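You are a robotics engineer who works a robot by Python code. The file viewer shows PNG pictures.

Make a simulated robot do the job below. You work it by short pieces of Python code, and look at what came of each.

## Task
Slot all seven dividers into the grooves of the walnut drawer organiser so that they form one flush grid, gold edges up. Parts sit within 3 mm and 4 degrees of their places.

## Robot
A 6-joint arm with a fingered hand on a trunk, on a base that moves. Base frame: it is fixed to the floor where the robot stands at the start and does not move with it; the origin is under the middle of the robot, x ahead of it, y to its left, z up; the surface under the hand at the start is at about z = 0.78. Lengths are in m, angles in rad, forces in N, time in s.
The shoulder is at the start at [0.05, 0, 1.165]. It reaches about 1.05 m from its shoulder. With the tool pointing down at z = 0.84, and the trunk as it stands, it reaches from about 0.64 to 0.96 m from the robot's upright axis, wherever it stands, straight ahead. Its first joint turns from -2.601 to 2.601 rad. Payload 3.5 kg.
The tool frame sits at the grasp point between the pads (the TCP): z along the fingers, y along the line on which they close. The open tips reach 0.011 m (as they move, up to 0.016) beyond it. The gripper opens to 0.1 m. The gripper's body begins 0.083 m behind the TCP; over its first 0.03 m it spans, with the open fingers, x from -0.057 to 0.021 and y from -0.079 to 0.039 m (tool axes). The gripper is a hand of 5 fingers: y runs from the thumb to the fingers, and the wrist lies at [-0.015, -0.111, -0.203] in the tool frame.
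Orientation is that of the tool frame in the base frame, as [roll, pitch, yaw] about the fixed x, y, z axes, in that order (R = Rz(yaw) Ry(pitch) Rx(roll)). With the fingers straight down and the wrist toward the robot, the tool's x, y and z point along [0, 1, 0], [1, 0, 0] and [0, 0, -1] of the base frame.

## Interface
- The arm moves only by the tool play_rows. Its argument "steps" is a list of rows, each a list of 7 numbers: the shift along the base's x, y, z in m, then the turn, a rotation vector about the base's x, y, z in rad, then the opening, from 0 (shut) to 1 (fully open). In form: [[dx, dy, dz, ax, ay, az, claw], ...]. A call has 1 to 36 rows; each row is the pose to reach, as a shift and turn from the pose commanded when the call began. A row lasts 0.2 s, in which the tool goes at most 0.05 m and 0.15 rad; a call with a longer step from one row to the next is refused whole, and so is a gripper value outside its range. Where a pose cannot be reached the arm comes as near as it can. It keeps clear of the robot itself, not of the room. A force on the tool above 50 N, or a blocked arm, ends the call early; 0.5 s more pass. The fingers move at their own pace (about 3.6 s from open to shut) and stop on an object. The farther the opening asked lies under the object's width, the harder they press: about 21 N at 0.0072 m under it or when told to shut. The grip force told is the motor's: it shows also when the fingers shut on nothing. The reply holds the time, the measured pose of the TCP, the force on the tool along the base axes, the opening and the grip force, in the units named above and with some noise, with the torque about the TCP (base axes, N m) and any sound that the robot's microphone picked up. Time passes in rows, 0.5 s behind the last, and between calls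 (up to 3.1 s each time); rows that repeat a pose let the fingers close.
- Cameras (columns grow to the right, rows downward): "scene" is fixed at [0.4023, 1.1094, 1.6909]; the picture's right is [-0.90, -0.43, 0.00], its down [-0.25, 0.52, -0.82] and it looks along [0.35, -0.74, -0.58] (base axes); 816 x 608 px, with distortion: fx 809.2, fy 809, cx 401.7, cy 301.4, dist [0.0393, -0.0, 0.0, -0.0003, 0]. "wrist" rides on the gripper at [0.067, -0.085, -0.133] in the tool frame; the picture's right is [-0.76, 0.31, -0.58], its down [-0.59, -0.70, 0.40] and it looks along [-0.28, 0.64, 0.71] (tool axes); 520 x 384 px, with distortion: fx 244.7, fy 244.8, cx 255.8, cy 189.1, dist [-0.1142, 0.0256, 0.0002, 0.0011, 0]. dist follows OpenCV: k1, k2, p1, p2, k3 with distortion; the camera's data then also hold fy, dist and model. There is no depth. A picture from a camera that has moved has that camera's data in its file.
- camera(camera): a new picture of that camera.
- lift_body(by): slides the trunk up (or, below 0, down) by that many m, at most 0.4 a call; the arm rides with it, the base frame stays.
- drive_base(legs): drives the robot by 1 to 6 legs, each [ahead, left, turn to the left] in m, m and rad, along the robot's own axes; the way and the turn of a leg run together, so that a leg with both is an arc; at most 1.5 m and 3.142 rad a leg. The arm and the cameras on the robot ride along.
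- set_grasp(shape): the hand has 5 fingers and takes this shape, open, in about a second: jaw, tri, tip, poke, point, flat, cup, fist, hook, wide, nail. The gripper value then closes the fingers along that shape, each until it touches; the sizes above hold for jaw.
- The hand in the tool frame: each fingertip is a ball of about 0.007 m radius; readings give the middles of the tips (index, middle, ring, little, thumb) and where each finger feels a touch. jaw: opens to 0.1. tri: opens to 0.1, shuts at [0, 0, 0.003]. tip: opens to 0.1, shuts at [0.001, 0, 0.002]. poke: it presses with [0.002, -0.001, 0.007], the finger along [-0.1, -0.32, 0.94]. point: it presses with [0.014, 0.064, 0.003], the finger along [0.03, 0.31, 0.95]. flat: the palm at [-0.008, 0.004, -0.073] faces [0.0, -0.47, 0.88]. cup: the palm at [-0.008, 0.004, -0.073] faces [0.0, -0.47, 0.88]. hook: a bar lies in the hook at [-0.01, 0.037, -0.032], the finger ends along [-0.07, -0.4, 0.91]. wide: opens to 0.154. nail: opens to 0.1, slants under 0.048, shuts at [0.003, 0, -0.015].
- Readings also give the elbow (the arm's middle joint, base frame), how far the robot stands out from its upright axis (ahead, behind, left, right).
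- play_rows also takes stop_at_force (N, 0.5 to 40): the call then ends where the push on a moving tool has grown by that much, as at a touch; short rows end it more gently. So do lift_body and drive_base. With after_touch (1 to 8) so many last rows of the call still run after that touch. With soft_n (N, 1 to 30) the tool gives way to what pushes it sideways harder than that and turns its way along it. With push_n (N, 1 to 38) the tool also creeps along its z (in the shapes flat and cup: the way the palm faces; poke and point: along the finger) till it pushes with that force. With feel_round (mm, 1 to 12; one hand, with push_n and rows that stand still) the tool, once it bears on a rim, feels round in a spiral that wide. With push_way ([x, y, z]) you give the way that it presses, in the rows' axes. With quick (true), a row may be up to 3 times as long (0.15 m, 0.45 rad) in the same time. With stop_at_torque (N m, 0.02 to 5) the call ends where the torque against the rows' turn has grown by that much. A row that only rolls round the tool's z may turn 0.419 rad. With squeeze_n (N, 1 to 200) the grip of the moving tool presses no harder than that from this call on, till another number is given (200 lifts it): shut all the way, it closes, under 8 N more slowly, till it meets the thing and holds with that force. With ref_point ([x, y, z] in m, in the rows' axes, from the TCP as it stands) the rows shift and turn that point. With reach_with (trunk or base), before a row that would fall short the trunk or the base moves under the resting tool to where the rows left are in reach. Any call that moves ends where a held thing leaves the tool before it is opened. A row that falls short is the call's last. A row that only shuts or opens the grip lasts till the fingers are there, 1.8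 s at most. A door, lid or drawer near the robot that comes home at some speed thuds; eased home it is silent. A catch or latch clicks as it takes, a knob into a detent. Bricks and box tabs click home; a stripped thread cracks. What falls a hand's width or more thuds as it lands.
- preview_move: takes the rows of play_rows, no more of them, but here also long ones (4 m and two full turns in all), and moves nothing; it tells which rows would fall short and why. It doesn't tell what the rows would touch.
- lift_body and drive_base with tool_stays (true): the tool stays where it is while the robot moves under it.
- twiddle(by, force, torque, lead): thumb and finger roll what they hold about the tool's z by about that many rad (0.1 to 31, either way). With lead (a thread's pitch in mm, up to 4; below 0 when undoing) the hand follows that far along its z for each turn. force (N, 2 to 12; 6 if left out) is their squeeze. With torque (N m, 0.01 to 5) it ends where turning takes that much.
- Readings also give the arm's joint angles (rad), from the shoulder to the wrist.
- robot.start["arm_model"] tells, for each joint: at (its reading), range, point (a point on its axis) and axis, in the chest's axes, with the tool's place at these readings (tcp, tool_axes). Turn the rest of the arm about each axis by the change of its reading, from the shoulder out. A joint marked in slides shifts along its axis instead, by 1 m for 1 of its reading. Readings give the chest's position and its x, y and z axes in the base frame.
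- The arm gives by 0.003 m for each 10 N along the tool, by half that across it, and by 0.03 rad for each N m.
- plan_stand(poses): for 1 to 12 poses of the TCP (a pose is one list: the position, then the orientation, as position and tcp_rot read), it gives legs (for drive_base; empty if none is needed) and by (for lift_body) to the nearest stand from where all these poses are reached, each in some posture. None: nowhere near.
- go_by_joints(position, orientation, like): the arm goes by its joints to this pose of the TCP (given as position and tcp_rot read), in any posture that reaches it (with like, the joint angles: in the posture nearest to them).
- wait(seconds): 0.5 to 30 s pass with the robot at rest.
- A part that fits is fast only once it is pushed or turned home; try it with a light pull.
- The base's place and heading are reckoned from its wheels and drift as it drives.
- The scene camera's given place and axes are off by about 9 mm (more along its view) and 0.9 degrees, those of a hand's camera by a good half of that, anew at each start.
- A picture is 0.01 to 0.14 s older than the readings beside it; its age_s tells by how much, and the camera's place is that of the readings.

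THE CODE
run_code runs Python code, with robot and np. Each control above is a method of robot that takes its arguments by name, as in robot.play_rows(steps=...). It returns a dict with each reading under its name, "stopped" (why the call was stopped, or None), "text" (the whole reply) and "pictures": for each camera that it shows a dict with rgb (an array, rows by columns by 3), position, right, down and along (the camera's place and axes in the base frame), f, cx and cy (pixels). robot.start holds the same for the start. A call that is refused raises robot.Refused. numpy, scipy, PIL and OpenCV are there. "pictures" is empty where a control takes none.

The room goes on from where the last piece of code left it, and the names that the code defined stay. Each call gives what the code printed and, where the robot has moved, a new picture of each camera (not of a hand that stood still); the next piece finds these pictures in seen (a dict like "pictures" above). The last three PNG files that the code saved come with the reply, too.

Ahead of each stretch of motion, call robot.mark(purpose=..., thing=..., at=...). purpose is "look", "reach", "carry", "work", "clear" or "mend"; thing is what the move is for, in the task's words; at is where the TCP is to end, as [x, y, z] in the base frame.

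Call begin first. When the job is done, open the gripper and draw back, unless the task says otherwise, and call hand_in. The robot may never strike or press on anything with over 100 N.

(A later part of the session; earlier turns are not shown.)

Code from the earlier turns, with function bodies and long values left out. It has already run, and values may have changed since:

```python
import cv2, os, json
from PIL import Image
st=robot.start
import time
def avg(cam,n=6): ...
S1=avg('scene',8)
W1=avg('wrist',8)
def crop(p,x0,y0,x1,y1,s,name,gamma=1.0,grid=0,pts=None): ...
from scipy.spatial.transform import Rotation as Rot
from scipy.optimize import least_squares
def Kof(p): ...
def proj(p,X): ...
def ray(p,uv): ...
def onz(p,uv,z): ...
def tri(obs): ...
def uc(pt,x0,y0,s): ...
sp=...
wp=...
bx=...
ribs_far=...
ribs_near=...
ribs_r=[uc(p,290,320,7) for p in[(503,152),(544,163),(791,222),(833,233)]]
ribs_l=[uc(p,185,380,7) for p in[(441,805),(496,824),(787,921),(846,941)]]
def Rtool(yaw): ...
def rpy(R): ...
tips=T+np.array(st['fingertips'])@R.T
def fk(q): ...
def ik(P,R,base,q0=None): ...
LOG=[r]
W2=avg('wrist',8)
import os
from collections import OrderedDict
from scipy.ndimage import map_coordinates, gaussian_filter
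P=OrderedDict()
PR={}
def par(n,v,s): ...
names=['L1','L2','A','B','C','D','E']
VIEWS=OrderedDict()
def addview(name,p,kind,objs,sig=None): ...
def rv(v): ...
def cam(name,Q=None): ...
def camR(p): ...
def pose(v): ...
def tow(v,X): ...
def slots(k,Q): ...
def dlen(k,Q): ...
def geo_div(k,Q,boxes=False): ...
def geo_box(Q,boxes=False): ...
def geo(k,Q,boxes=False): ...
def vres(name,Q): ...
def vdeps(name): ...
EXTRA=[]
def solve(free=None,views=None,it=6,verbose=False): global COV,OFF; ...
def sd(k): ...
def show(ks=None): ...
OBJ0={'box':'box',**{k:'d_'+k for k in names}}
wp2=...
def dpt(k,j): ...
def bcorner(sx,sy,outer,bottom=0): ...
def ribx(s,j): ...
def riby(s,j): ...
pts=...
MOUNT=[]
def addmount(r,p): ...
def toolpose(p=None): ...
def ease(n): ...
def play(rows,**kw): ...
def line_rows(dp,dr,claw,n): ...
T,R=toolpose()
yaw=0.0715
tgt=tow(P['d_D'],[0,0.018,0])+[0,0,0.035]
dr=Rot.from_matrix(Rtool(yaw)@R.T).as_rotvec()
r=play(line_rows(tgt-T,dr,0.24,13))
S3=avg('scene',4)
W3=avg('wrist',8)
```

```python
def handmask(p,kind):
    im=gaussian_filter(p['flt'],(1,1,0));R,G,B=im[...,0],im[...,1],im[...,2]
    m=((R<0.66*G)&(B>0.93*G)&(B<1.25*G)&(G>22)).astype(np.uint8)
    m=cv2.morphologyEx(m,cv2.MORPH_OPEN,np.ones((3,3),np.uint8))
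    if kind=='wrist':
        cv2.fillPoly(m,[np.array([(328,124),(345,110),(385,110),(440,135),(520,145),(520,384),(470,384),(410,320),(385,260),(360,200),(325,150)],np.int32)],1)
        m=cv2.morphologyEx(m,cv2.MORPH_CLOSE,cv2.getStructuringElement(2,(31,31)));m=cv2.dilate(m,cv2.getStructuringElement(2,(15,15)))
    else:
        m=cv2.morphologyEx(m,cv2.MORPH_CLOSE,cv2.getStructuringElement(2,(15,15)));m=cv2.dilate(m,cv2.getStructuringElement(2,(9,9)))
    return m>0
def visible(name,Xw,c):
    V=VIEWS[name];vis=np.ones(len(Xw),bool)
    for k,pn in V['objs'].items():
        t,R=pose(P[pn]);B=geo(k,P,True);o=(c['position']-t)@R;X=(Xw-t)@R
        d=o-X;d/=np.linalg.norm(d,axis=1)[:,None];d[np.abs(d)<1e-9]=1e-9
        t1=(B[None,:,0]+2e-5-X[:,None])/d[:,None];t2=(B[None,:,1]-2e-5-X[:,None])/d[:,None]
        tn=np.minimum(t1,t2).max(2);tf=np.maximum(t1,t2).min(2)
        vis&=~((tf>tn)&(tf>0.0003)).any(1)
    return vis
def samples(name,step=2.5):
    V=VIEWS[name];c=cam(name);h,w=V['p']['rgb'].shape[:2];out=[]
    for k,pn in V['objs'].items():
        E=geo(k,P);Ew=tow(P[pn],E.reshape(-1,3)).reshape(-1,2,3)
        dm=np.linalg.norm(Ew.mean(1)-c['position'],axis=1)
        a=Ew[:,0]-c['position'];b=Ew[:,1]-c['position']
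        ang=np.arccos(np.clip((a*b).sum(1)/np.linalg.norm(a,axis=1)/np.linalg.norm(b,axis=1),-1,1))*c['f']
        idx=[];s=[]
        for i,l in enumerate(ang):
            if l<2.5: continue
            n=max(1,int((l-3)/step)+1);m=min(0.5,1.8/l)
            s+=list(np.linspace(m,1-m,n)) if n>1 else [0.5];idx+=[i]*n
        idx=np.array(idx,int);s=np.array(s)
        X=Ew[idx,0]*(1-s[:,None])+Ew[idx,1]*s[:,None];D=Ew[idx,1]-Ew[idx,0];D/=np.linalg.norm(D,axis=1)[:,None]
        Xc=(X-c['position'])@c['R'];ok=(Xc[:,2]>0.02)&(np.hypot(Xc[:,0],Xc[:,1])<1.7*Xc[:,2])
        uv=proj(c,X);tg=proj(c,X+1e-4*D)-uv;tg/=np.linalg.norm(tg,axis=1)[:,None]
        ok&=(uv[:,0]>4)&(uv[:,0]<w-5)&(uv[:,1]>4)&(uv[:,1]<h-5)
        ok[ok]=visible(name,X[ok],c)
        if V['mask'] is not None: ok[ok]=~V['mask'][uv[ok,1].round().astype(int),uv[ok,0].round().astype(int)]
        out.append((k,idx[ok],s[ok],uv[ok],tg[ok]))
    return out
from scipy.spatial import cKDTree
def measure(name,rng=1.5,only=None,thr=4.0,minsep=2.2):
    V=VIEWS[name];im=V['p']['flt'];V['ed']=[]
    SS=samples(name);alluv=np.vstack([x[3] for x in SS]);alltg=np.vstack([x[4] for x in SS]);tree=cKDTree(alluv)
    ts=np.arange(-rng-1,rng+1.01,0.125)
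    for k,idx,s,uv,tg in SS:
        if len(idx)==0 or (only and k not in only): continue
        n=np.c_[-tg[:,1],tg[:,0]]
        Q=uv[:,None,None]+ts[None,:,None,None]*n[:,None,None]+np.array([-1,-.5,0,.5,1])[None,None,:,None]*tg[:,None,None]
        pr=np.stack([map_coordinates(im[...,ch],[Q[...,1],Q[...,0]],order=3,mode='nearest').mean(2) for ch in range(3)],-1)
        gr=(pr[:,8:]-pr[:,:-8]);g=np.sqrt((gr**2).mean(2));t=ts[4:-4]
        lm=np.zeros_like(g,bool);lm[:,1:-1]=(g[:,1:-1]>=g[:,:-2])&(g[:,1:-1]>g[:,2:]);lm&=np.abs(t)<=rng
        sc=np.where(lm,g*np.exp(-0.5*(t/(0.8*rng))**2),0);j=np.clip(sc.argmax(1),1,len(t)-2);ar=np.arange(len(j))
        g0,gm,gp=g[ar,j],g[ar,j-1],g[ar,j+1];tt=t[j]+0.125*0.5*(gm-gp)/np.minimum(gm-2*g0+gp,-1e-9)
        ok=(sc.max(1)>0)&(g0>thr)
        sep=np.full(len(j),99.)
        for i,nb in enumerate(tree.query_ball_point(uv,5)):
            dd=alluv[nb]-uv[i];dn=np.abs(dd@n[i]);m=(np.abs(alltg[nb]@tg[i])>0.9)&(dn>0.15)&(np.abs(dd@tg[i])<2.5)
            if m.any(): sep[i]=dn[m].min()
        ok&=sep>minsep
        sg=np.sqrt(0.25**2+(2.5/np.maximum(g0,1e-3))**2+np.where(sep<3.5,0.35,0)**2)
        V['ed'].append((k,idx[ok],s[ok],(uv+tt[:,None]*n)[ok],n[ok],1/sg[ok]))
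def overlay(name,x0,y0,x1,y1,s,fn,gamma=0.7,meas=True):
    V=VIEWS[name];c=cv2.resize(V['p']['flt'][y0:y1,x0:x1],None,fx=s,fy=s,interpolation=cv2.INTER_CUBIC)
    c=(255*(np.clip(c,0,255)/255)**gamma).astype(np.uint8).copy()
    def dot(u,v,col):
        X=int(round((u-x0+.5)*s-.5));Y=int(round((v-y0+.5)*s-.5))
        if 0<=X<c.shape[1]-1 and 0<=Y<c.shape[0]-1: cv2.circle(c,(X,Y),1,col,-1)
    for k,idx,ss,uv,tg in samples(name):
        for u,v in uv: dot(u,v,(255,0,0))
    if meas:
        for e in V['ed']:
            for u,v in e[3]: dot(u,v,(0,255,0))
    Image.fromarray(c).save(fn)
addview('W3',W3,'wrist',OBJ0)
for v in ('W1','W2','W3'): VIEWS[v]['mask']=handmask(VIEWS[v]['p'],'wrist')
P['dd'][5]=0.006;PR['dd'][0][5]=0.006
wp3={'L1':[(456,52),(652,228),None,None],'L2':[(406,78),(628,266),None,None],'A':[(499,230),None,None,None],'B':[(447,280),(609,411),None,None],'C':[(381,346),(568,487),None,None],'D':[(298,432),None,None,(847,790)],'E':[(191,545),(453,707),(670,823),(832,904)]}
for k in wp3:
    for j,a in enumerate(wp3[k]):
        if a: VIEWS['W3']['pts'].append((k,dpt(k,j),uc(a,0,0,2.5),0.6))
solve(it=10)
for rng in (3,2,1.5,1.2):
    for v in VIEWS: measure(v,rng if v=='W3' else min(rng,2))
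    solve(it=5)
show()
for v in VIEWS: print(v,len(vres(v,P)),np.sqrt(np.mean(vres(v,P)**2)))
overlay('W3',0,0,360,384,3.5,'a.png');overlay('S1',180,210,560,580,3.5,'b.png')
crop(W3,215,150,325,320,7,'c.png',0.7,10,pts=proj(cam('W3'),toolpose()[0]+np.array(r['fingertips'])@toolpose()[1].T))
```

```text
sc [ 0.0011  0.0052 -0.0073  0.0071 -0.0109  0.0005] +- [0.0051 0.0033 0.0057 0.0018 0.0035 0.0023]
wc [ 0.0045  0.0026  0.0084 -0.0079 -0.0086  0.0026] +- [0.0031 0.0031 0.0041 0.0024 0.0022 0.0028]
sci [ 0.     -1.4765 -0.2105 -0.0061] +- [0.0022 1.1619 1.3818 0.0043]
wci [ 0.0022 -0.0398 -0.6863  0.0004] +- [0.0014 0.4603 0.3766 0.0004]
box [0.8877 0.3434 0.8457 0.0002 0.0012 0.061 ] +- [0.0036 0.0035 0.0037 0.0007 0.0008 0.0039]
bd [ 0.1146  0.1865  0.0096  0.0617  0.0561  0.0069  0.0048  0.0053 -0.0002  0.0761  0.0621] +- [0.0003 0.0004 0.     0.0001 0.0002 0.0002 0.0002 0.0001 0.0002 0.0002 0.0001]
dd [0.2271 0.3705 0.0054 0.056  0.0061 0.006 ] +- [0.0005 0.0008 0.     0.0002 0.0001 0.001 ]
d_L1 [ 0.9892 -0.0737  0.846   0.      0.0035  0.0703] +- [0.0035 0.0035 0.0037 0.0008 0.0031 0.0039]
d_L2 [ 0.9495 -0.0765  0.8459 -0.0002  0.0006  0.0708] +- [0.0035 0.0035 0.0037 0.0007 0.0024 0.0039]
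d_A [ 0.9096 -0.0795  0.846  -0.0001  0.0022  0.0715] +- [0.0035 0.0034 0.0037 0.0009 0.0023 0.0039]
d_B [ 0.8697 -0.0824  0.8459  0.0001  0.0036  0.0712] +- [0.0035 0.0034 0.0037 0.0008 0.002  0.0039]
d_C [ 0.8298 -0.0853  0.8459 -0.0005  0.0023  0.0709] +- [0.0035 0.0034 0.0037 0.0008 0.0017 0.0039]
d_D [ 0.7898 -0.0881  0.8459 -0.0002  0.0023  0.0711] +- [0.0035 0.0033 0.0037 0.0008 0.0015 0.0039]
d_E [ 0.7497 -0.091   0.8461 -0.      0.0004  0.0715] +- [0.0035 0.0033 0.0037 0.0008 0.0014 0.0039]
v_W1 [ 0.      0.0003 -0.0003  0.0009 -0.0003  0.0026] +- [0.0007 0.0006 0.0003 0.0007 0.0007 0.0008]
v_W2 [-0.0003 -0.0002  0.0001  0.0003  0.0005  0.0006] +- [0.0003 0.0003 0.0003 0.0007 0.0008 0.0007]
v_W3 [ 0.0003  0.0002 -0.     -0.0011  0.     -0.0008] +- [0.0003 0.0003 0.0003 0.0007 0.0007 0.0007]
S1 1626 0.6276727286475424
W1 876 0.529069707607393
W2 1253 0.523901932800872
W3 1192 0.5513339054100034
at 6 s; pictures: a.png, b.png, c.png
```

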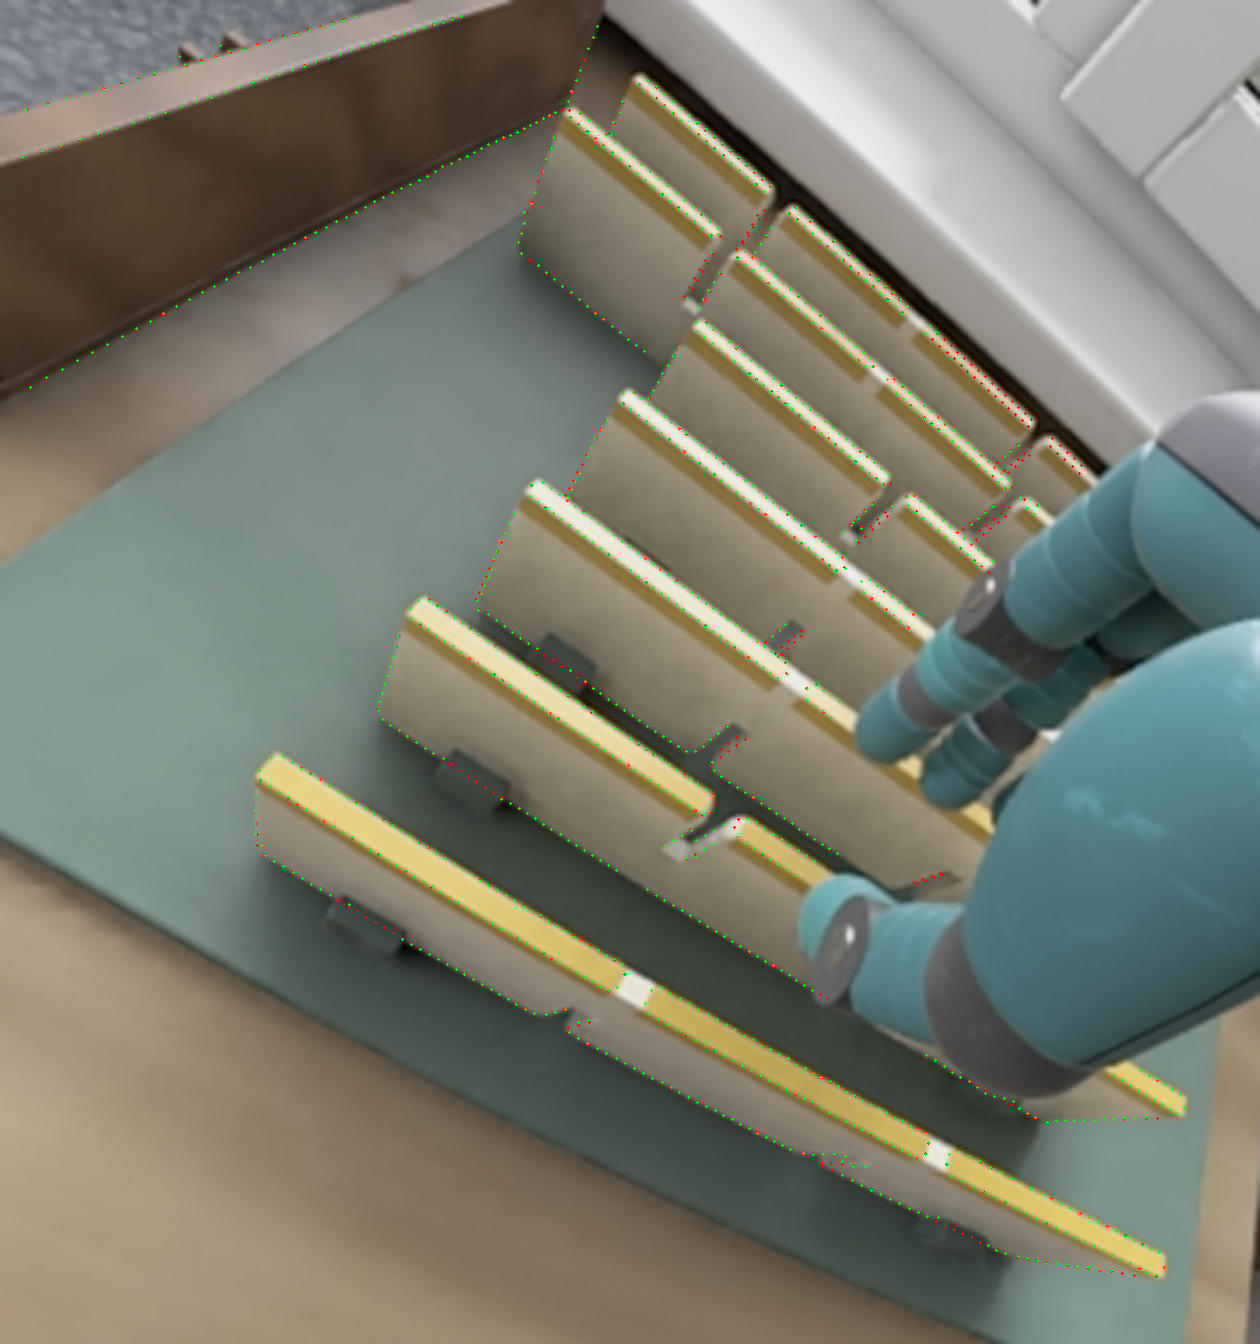

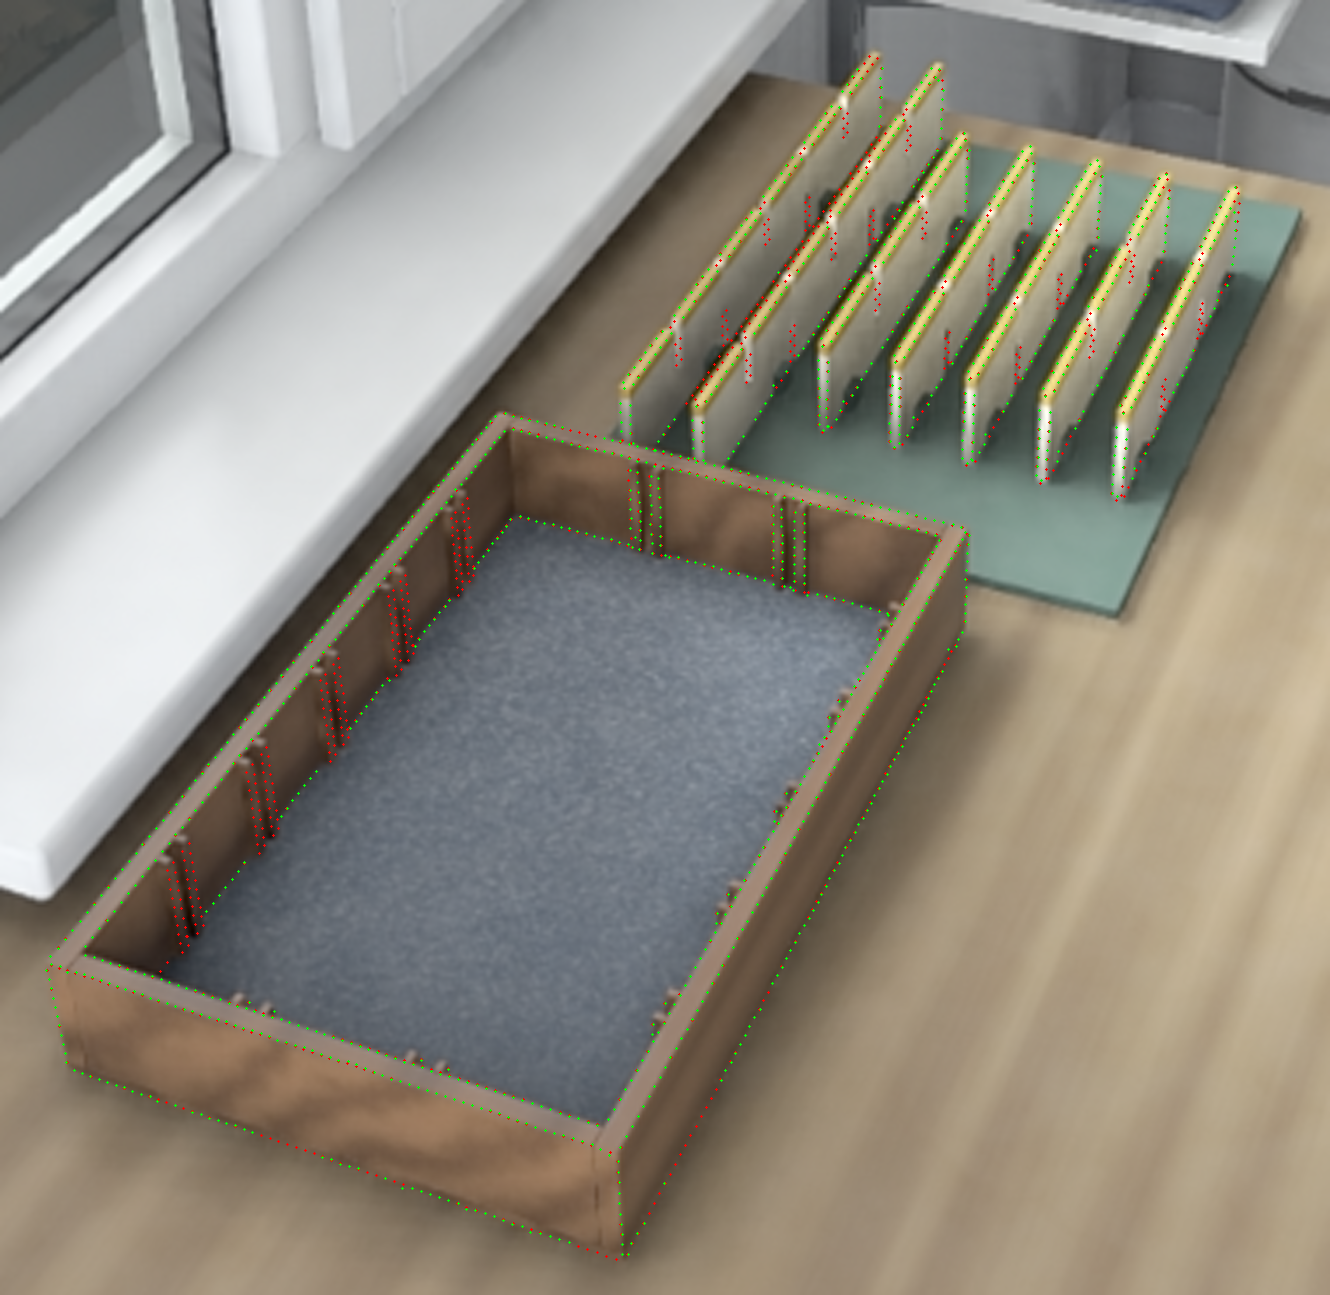

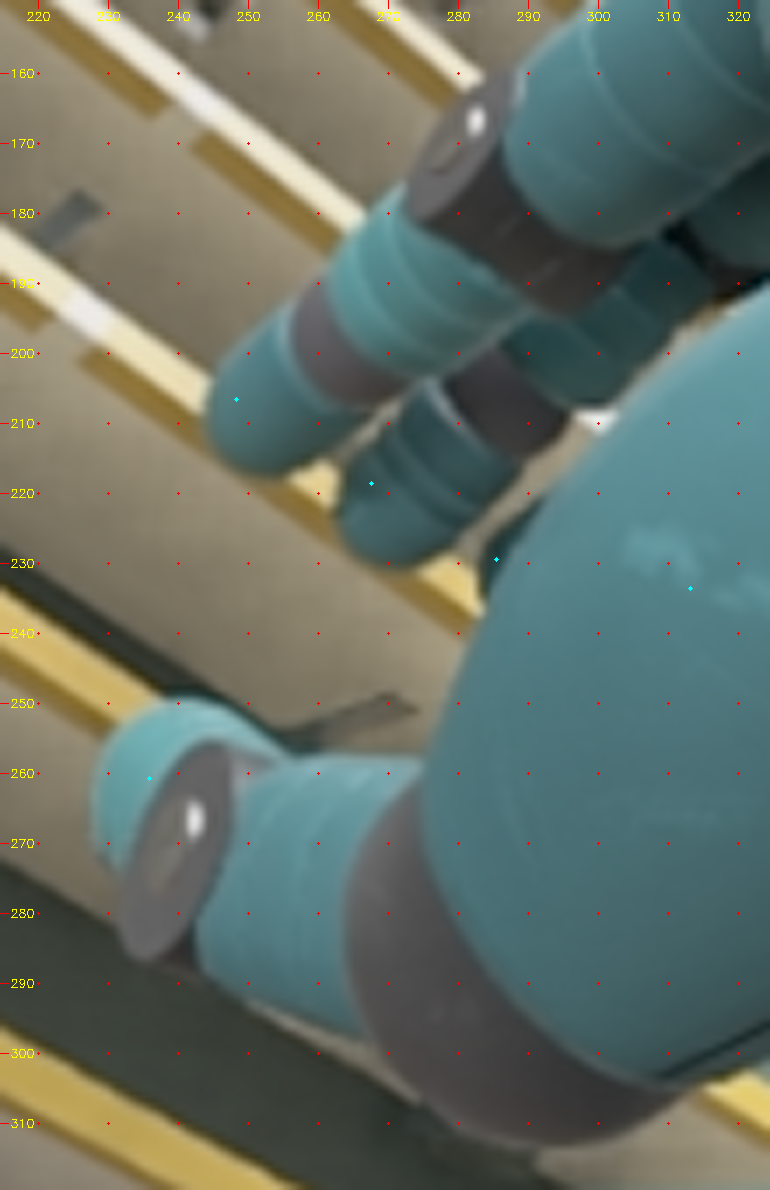

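```python
def addtip(vn,Wp,tip,uv,s):
    def f(Q,Wp=Wp,tip=np.array(tip),c={}):
        if c.get('n')!=len(MOUNT):
            T,R=toolpose(Wp);c['n']=len(MOUNT);c['X']=T+R@tip
        return c['X']
    VIEWS[vn]['pts'].append((None,f,np.array(uv,float),s))
ft3=LOG[1]['fingertips'];ft1=st['fingertips']
addtip('W3',W3,ft3[0],(253.3,208.5),1.2);addtip('W3',W3,ft3[1],(271.3,222.3),1.2);addtip('W3',W3,ft3[4],(240.5,262.5),1.5)
addtip('W2',W2,ft1[0],(270.4,170.5),1.2);addtip('W2',W2,ft1[1],(284.2,184.3),1.2);addtip('W2',W2,ft1[4],(216.5,325),2)
addtip('S1',W3,ft3[0],(484.7,278),0.8);addtip('S1',W3,ft3[4],(506.5,280.8),0.8)
addtip('S1',W1,ft1[0],(540.8,127.3),1.2);addtip('S1',W1,ft1[4],(606.3,137.7),1.2)
solve(it=30)
for v in VIEWS: measure(v,1.2)
solve(it=8);show()
for v in VIEWS:
    for k,f,uv,s in VIEWS[v]['pts']:
        if k is None: print(v,uv,proj(cam(v),f(P))-uv)
T,R=toolpose()
print('D in tool',(P['d_D'][:3]-T)@R)
# thumb outline on the tool's x=0 plane, from the scene camera
def onplane(c,uv,p0,n):
    d=ray(c,uv);return c['position']+d*(((p0-c['position'])@n)/(d@n))[:,None]
ys=np.arange(-0.07,0.06,0.000125);zs=np.arange(-0.09,0.03,0.000125)
Y,Z=np.meshgrid(ys,zs);X=T+np.c_[np.zeros(Y.size),Y.ravel(),Z.ravel()]@R.T
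uv=proj(cam('S1'),X).astype(np.float32)
im=cv2.remap(S3['rgb'],uv[:,0].reshape(Y.shape),uv[:,1].reshape(Y.shape),cv2.INTER_CUBIC)
for y in range(-60,60,10):
    for z in range(-80,30,10):
        cv2.circle(im,(int((y/1000+0.07)*8000),int((z/1000+0.09)*8000)),4 if y==0 and z==0 else 2,(255,0,0),-1)
Image.fromarray(im).save('a.png')
```

```text
sc [-0.0004  0.0077 -0.0094  0.0071 -0.0109  0.0003] +- [0.0043 0.0013 0.0042 0.0018 0.0031 0.002 ]
wc [ 0.0017  0.0013  0.0089 -0.0083 -0.0089  0.0025] +- [0.0005 0.0006 0.0012 0.0022 0.002  0.0025]
sci [ 0.0002 -1.5126 -0.2755 -0.0066] +- [0.0022 1.1596 1.371  0.0043]
wci [ 0.0018 -0.0676 -0.6059  0.0005] +- [0.0014 0.4474 0.3684 0.0004]
box [0.8879 0.3465 0.8443 0.0004 0.0013 0.0612] +- [0.0016 0.001  0.001  0.0007 0.0008 0.0034]
bd [ 0.1146  0.1866  0.0096  0.0617  0.0561  0.0069  0.0048  0.0053 -0.0002  0.0762  0.0622] +- [0.0002 0.0004 0.     0.0001 0.0002 0.0002 0.0002 0.0001 0.0002 0.0002 0.0001]
dd [0.2272 0.3707 0.0054 0.056  0.0061 0.006 ] +- [0.0005 0.0008 0.     0.0002 0.0001 0.001 ]
d_L1 [ 0.9895 -0.0708  0.8446  0.      0.0038  0.0703] +- [0.0009 0.0009 0.001  0.0008 0.0031 0.0034]
d_L2 [ 0.9498 -0.0736  0.8445 -0.0001  0.0008  0.0709] +- [0.0009 0.0008 0.001  0.0007 0.0023 0.0034]
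d_A [ 0.9099 -0.0766  0.8445 -0.0001  0.0025  0.0715] +- [0.0008 0.0007 0.001  0.0009 0.0023 0.0034]
d_B [ 0.8699 -0.0795  0.8445  0.0001  0.0039  0.0713] +- [0.0008 0.0007 0.001  0.0008 0.0019 0.0034]
d_C [ 0.83   -0.0824  0.8444 -0.0005  0.0026  0.071 ] +- [0.0007 0.0007 0.001  0.0008 0.0017 0.0034]
d_D [ 0.79   -0.0853  0.8444 -0.0002  0.0026  0.0712] +- [0.0007 0.0007 0.001  0.0008 0.0015 0.0034]
d_E [ 0.7498 -0.0882  0.8446 -0.      0.0008  0.0715] +- [0.0007 0.0007 0.001  0.0008 0.0013 0.0034]
v_W1 [-0.0001  0.0002 -0.0002  0.0009 -0.0003  0.0027] +- [0.0006 0.0006 0.0003 0.0007 0.0007 0.0008]
v_W2 [-0.0004 -0.0002  0.0001  0.0003  0.0005  0.0006] +- [0.0003 0.0003 0.0003 0.0007 0.0007 0.0007]
v_W3 [ 0.0004  0.0002 -0.0001 -0.0011 -0.     -0.0008] +- [0.0003 0.0003 0.0003 0.0007 0.0007 0.0007]
S1 [484.7 278. ] [[-0.2223  0.6112]]
S1 [506.5 280.8] [[ 0.0681 -0.1398]]
S1 [540.8 127.3] [[ 1.045  -0.8408]]
S1 [606.3 137.7] [[ 0.1765 -0.0173]]
W2 [270.4 170.5] [[0.7337 0.2968]]
W2 [284.2 184.3] [[-0.401   0.1003]]
W2 [216.5 325. ] [[ 0.2248 -1.564 ]]
W3 [253.3 208.5] [[-0.9926 -0.0256]]
W3 [271.3 222.3] [[ 0.1396 -1.7852]]
W3 [240.5 262.5] [[-0.1224  0.63  ]]
D in tool [-0.0198  0.0012  0.0392]
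at 6 s; pictures: a.png
```

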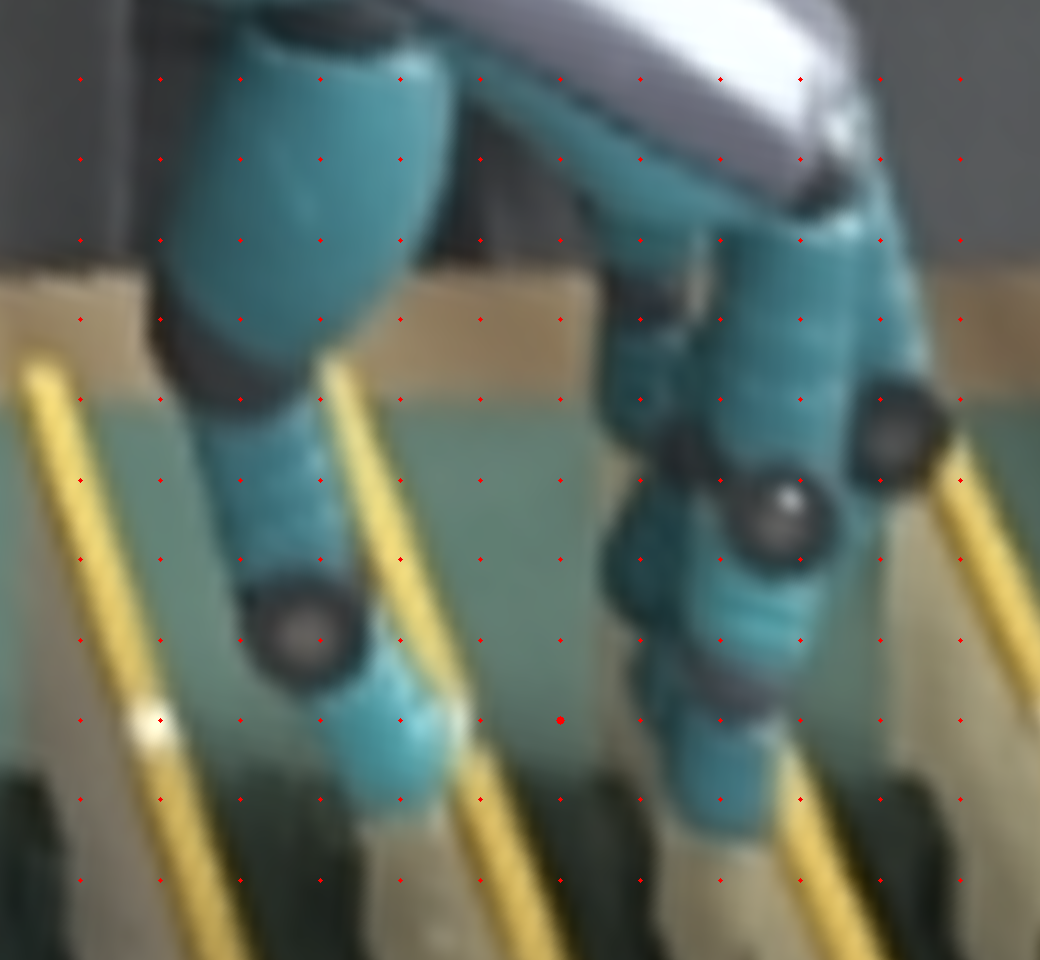

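```python
def grasp_pose(k,off=0.018,depth=0.017):
    v=P['d_'+k];R=Rtool(v[5]);return v[:3]+R@np.array([off,0.0003,depth]),R
T,R=toolpose();G,RG=grasp_pose('D')
rows=line_rows(G-T,Rot.from_matrix(RG@R.T).as_rotvec(),0.15,6)
rows.append(rows[-1][:6]+[0.15]);rows.append(rows[-1][:6]+[0.0])
robot.mark(purpose='reach',thing='first short divider with top slots',at=[float(x) for x in G])
r=play(rows,stop_at_force=4,squeeze_n=15)
print(G,rpy(RG))
S4=avg('scene',3);W4=avg('wrist',6)
addview('W4',W4,'wrist',OBJ0);VIEWS['W4']['mask']=handmask(W4,'wrist')
overlay('W4',0,0,420,384,3,'a.png')
```

```text
time_s: 9.7
position: [0.7909, -0.0688, 0.8286]
tcp_rot: [3.14, -0.002, 1.639]
ft_force: [-0.8, -1.3, 0.2]
mean force: [-0.11, 0.07, 0.13]
torque: [0.02, 0.02, 0.09]
finger_gap: 0.0
gripper_force: 14.5
fingertips: [[0.0058, 0.0052, 0.0021], [-0.0113, 0.0061, 0.0043], [-0.0274, 0.0059, 0.0004], [-0.0426, 0.0053, -0.0127], [0.0003, -0.0087, 0.0031]]
touch: [[0.0059, 0.0006, 0.0018], [-0.0116, 0.0006, 0.0034], [-0.0271, 0.0011, 0.0004], [-0.0434, 0.0009, -0.0115], [0.0001, -0.0034, 0.0037]]
joint angles: [0.443, 1.337, 0.0, 0.101, 0.422, -0.799, -0.719]
joints allow a turn about the tool's z of: [3.142, -2.443]
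stopped: None
tool [ 0.7898 -0.0675  0.8285] [ 3.1403 -0.001   1.6395]
[ 0.789  -0.0673  0.8274] [3.1416 0.     1.642 ]
at 10 s; pictures: scene, wrist, a.png
```

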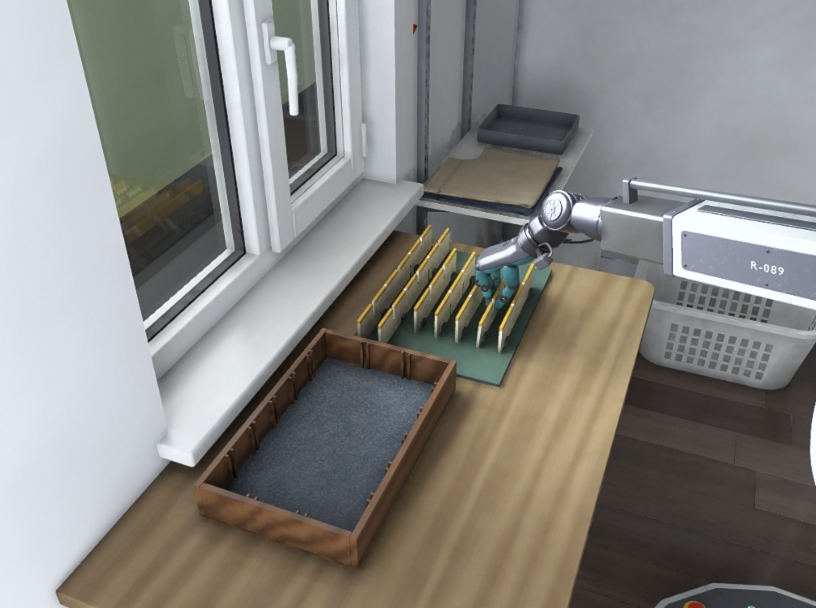

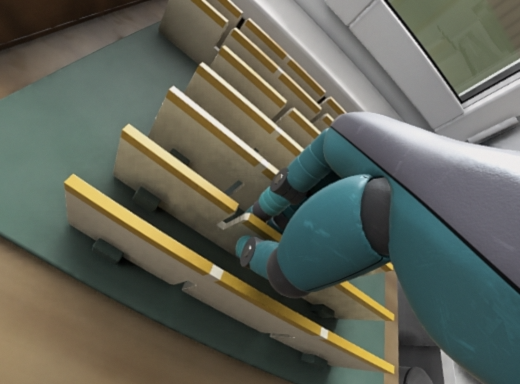

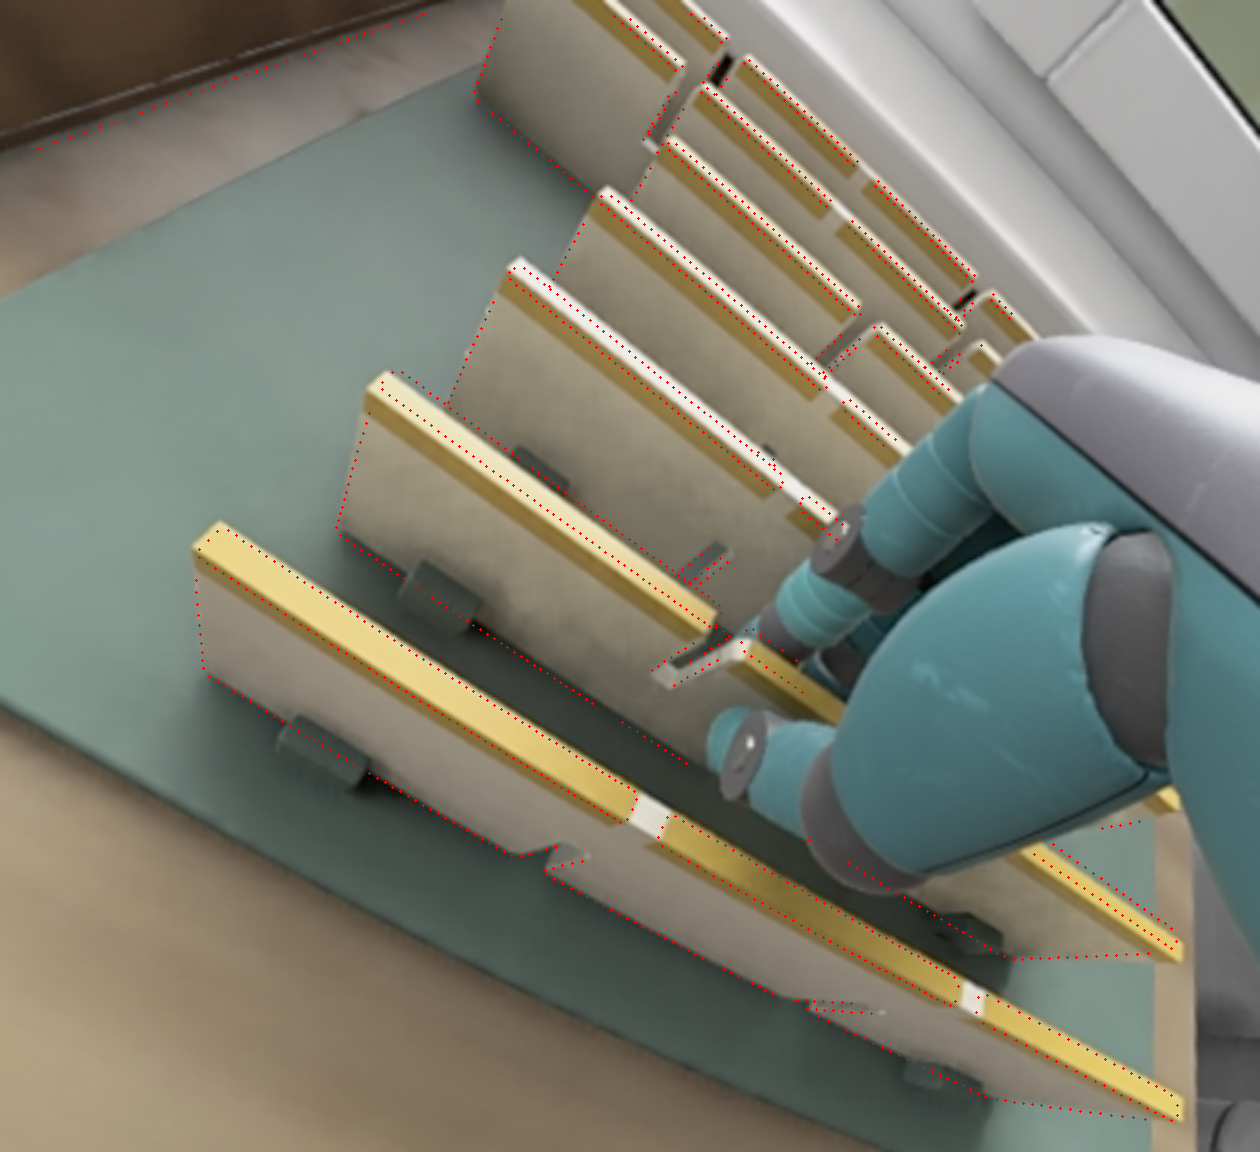

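```python
def plane_of(vn,uvs):
    c=cam(vn);d=ray(c,uvs);n=np.cross(d[0],d[1]);return c['position'],n/np.linalg.norm(n)
p0,n=plane_of('S1',[uc((75,596),185,380,7),uc((568,0),185,380,7)])
print('sill lower edge',onplane(cam('W3'),[uc((445,20),0,0,2.5),uc((740,290),0,0,2.5)],p0,n))
p0,n=plane_of('W2',[uc((0,36),0,30,5),uc((650,478),0,30,5)])
print('sill lower edge',onplane(cam('W3'),[uc((445,20),0,0,2.5),uc((740,290),0,0,2.5)],p0,n))
par('g_D',P['d_D'],np.array([.01]*3+[.1]*3));VIEWS['W4']['objs']['D']='g_D'
for rng in (3,2,1.2):
    measure('W4',rng);solve(['g_D','v_W4'],['W4'],it=5)
show()
robot.mark(purpose='carry',thing='first short divider with top slots',at=[0.866,0.408,0.828])
r=play(line_rows([0,0,0.082],[0,0,0],0.0,7))
S5=avg('scene',3);W5=avg('wrist',6)
```

```text
sill lower edge [[ 1.0764  0.1748  0.7975]
 [ 1.1    -0.0817  0.7896]]
sill lower edge [[ 1.0702  0.1717  0.801 ]
 [ 1.0887 -0.0797  0.7959]]
g_D [ 0.7869 -0.0856  0.8444  0.0003 -0.0636  0.0697] +- [0.0001 0.     0.0001 0.0009 0.0008 0.0006]
v_W4 [-0.     -0.0003 -0.0016 -0.0003  0.0001 -0.0006] +- [0.     0.0001 0.     0.0002 0.0002 0.0001]
time_s: 11.5
position: [0.7898, -0.0682, 0.9101]
tcp_rot: [3.138, 0.0, 1.635]
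ft_force: [-0.2, -0.5, 0.1]
torque: [0.03, -0.03, 0.01]
finger_gap: 0.0
gripper_force: 15.0
fingertips: [[0.0073, 0.0057, 0.0025], [-0.0103, 0.0058, 0.0039], [-0.0269, 0.0059, 0.0], [-0.0416, 0.0047, -0.0121], [0.0003, -0.0087, 0.0031]]
touch: [[0.0066, 0.0, 0.0025], [-0.0092, 0.0017, 0.0043], [-0.0272, 0.0001, 0.0013], -, [-0.0002, -0.0038, 0.0027]]
joint angles: [0.442, 1.48, 0.0, 0.087, 0.374, -0.929, -0.644]
joints allow a turn about the tool's z of: [2.793, -1.92]
stopped: None
tool [ 0.79   -0.0684  0.9107] [3.1393 0.0003 1.6355]
at 12 s; pictures: scene, wrist
```

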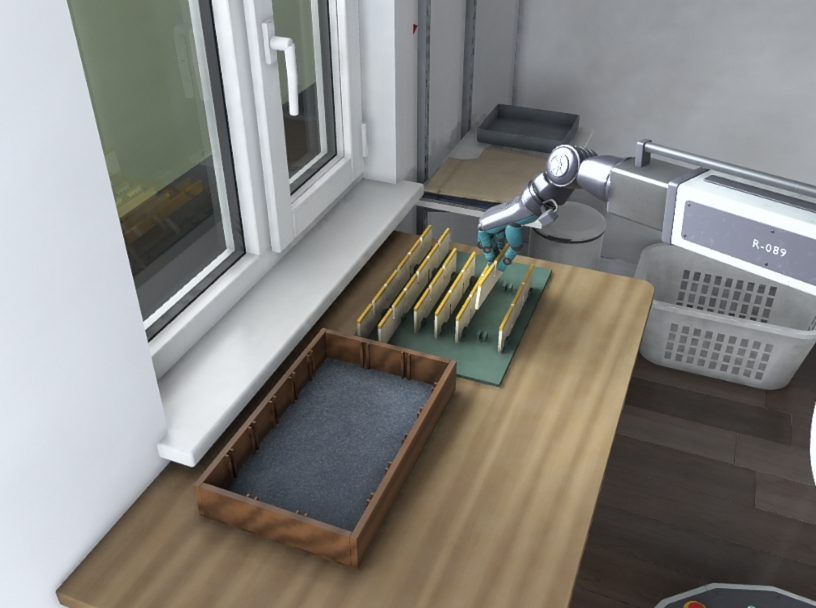

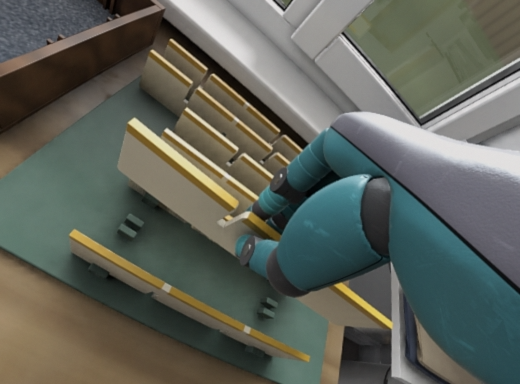

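```python
VS=[.0008]*3+[.002]*3
for v in ('W2','W3','W4'): PR['v_'+v]=(np.zeros(6),np.array(VS))
PR['v_W1']=(np.zeros(6),np.array([.002,.002,.0008,.002,.002,.004]))
def unpose(t,R):
    s=least_squares(lambda a:(pose(np.r_[t,a])[1]-R).ravel(),[0,0,np.arctan2(R[1,0],R[0,0])]);return np.r_[t,s.x]
def incam(vn,pn):
    c=cam(vn);t,R=pose(P[pn]);return c['R'].T@(t-c['position']),c['R'].T@R
def fromcam(vn,rel):
    c=cam(vn);return unpose(c['position']+c['R']@rel[0],c['R']@rel[1])
def vtool(vn):
    T,R=toolpose(VIEWS[vn]['p']);v=P['v_'+vn];c=cam(vn)['position']-v[:3];Q=rv(v[3:])
    return c+v[:3]+Q@(T-c),Q@R
def intool(vn,pn):
    T,R=vtool(vn);t,Ro=pose(P[pn]);return R.T@(t-T),np.degrees(Rot.from_matrix(R.T@Ro@Rtool(0)).as_rotvec())
def score(vn,k):
    V=VIEWS[vn]
    if 'gx' not in V:
        im=V['p']['flt'];V['gx']=gaussian_filter(im,(1,1,0),order=(0,1,0));V['gy']=gaussian_filter(im,(1,1,0),order=(1,0,0))
    for kk,idx,s,uv,tg in samples(vn):
        if kk==k:
            g=[-tg[:,1]*map_coordinates(V['gx'][...,c],[uv[:,1],uv[:,0]],order=1)+tg[:,0]*map_coordinates(V['gy'][...,c],[uv[:,1],uv[:,0]],order=1) for c in range(3)]
            return np.mean(np.sqrt(np.sqrt((np.array(g)**2).mean(0))))
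def fit_held(vn,k,pn,tries=8,seed=0,amp=1.0):
    rs=np.random.RandomState(seed);p0=P[pn].copy();best=None
    for i in range(tries):
        P[pn]=p0+(rs.randn(6)*np.array([.001,.001,.001,.015,.04,.015])*amp if i else 0)
        for rng in ((5,3,2,1.2) if i%2==0 else (3,2,1.2)):
            measure(vn,rng,only=[k]);solve([pn],[vn],it=4)
        sc=score(vn,k)
        if best is None or sc>best[0]: best=(sc,P[pn].copy())
        print(round(sc,2),end=' ')
    P[pn]=best[1];print()
STATE=dict(OBJ0)
def newview(i,W,S=None,held=None,rel=None,tries=4):
    wn='W%d'%i;objs=dict(STATE)
    addview(wn,W,'wrist',objs,VS);VIEWS[wn]['mask']=handmask(W,'wrist');free=['v_'+wn];vs=[wn]
    if held:
        pn='h%d'%i;par(pn,fromcam(wn,rel),np.array([.01]*3+[.1]*3));VIEWS[wn]['objs'][held]=pn;objs[held]=pn
        rel0=incam(wn,pn)
    for rng in (3,2,1.2):
        measure(wn,rng,only=[k for k in objs if k!=held]);solve(free,vs,it=4)
    if held:
        P[pn]=fromcam(wn,rel0);fit_held(wn,held,pn,tries);free.append(pn)
    if S is not None:
        sn='S%d'%i;addview(sn,S,'scene',objs);VIEWS[sn]['mask']=handmask(S,'scene')|armmask(wn)
    for rng in (1.5,1.2):
        measure(wn,rng);solve(free,vs,it=4)
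    show()
    if held: print('in tool',*intool(wn,pn))
def armmask(wn):
    T,R=vtool(wn);c=cam('S1');m=np.zeros((608,816),np.uint8)
    def hull(X): cv2.fillConvexPoly(m,cv2.convexHull(proj(c,X).astype(np.int32)),1)
    g=lambda pts:T+np.array(pts)@R.T
    hull(g([(x,y,z) for x in(-.06,.026) for y,z in[(.05,-.06),(.045,-.09),(0,-.06),(-.055,-.06),(-.09,-.12),(-.03,-.15)]]))
    hull(g([(x,y,z) for x in(-.06,.085) for y in(-.15,-.05) for z in(-.11,-.25)]))
    w=g([(-.015,-.111,-.203)])[0];sh=np.array([.17,.15,1.165]);e=w+(sh-w)*0.6
    hull(np.array([p+np.array([a,b,d])*0.065 for p in(w+(sh-w)*0.1,e) for a in(-1,1) for b in(-1,1) for d in(-1,1)]))
    return m>0
t=time.time()
print('at grasp',*intool('W4','g_D'))
newview(5,W5,S5,'D',incam('W4','g_D'),6);print(time.time()-t)
overlay('W5',0,0,420,384,3,'a.png');overlay('S5',440,220,560,360,8,'b.png')
```

```text
at grasp [-0.0175 -0.004  -0.0177] [-3.5585 -0.0208 -0.1003]
2.71 2.41 2.75 2.87 3.18 2.09 
v_W5 [-0.0005  0.0005 -0.0009  0.001  -0.0002  0.0004] +- [0.0001 0.0001 0.0001 0.0004 0.0003 0.0002]
h5 [ 0.7857 -0.0842  0.9241 -0.0292 -0.0788  0.0162] +- [0.0001 0.0001 0.0001 0.0011 0.0017 0.0006]
in tool [-0.0162 -0.0048 -0.0143] [-4.3322 -1.8267  2.7981]
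2.683945417404175
at 12 s; pictures: a.png, b.png
```

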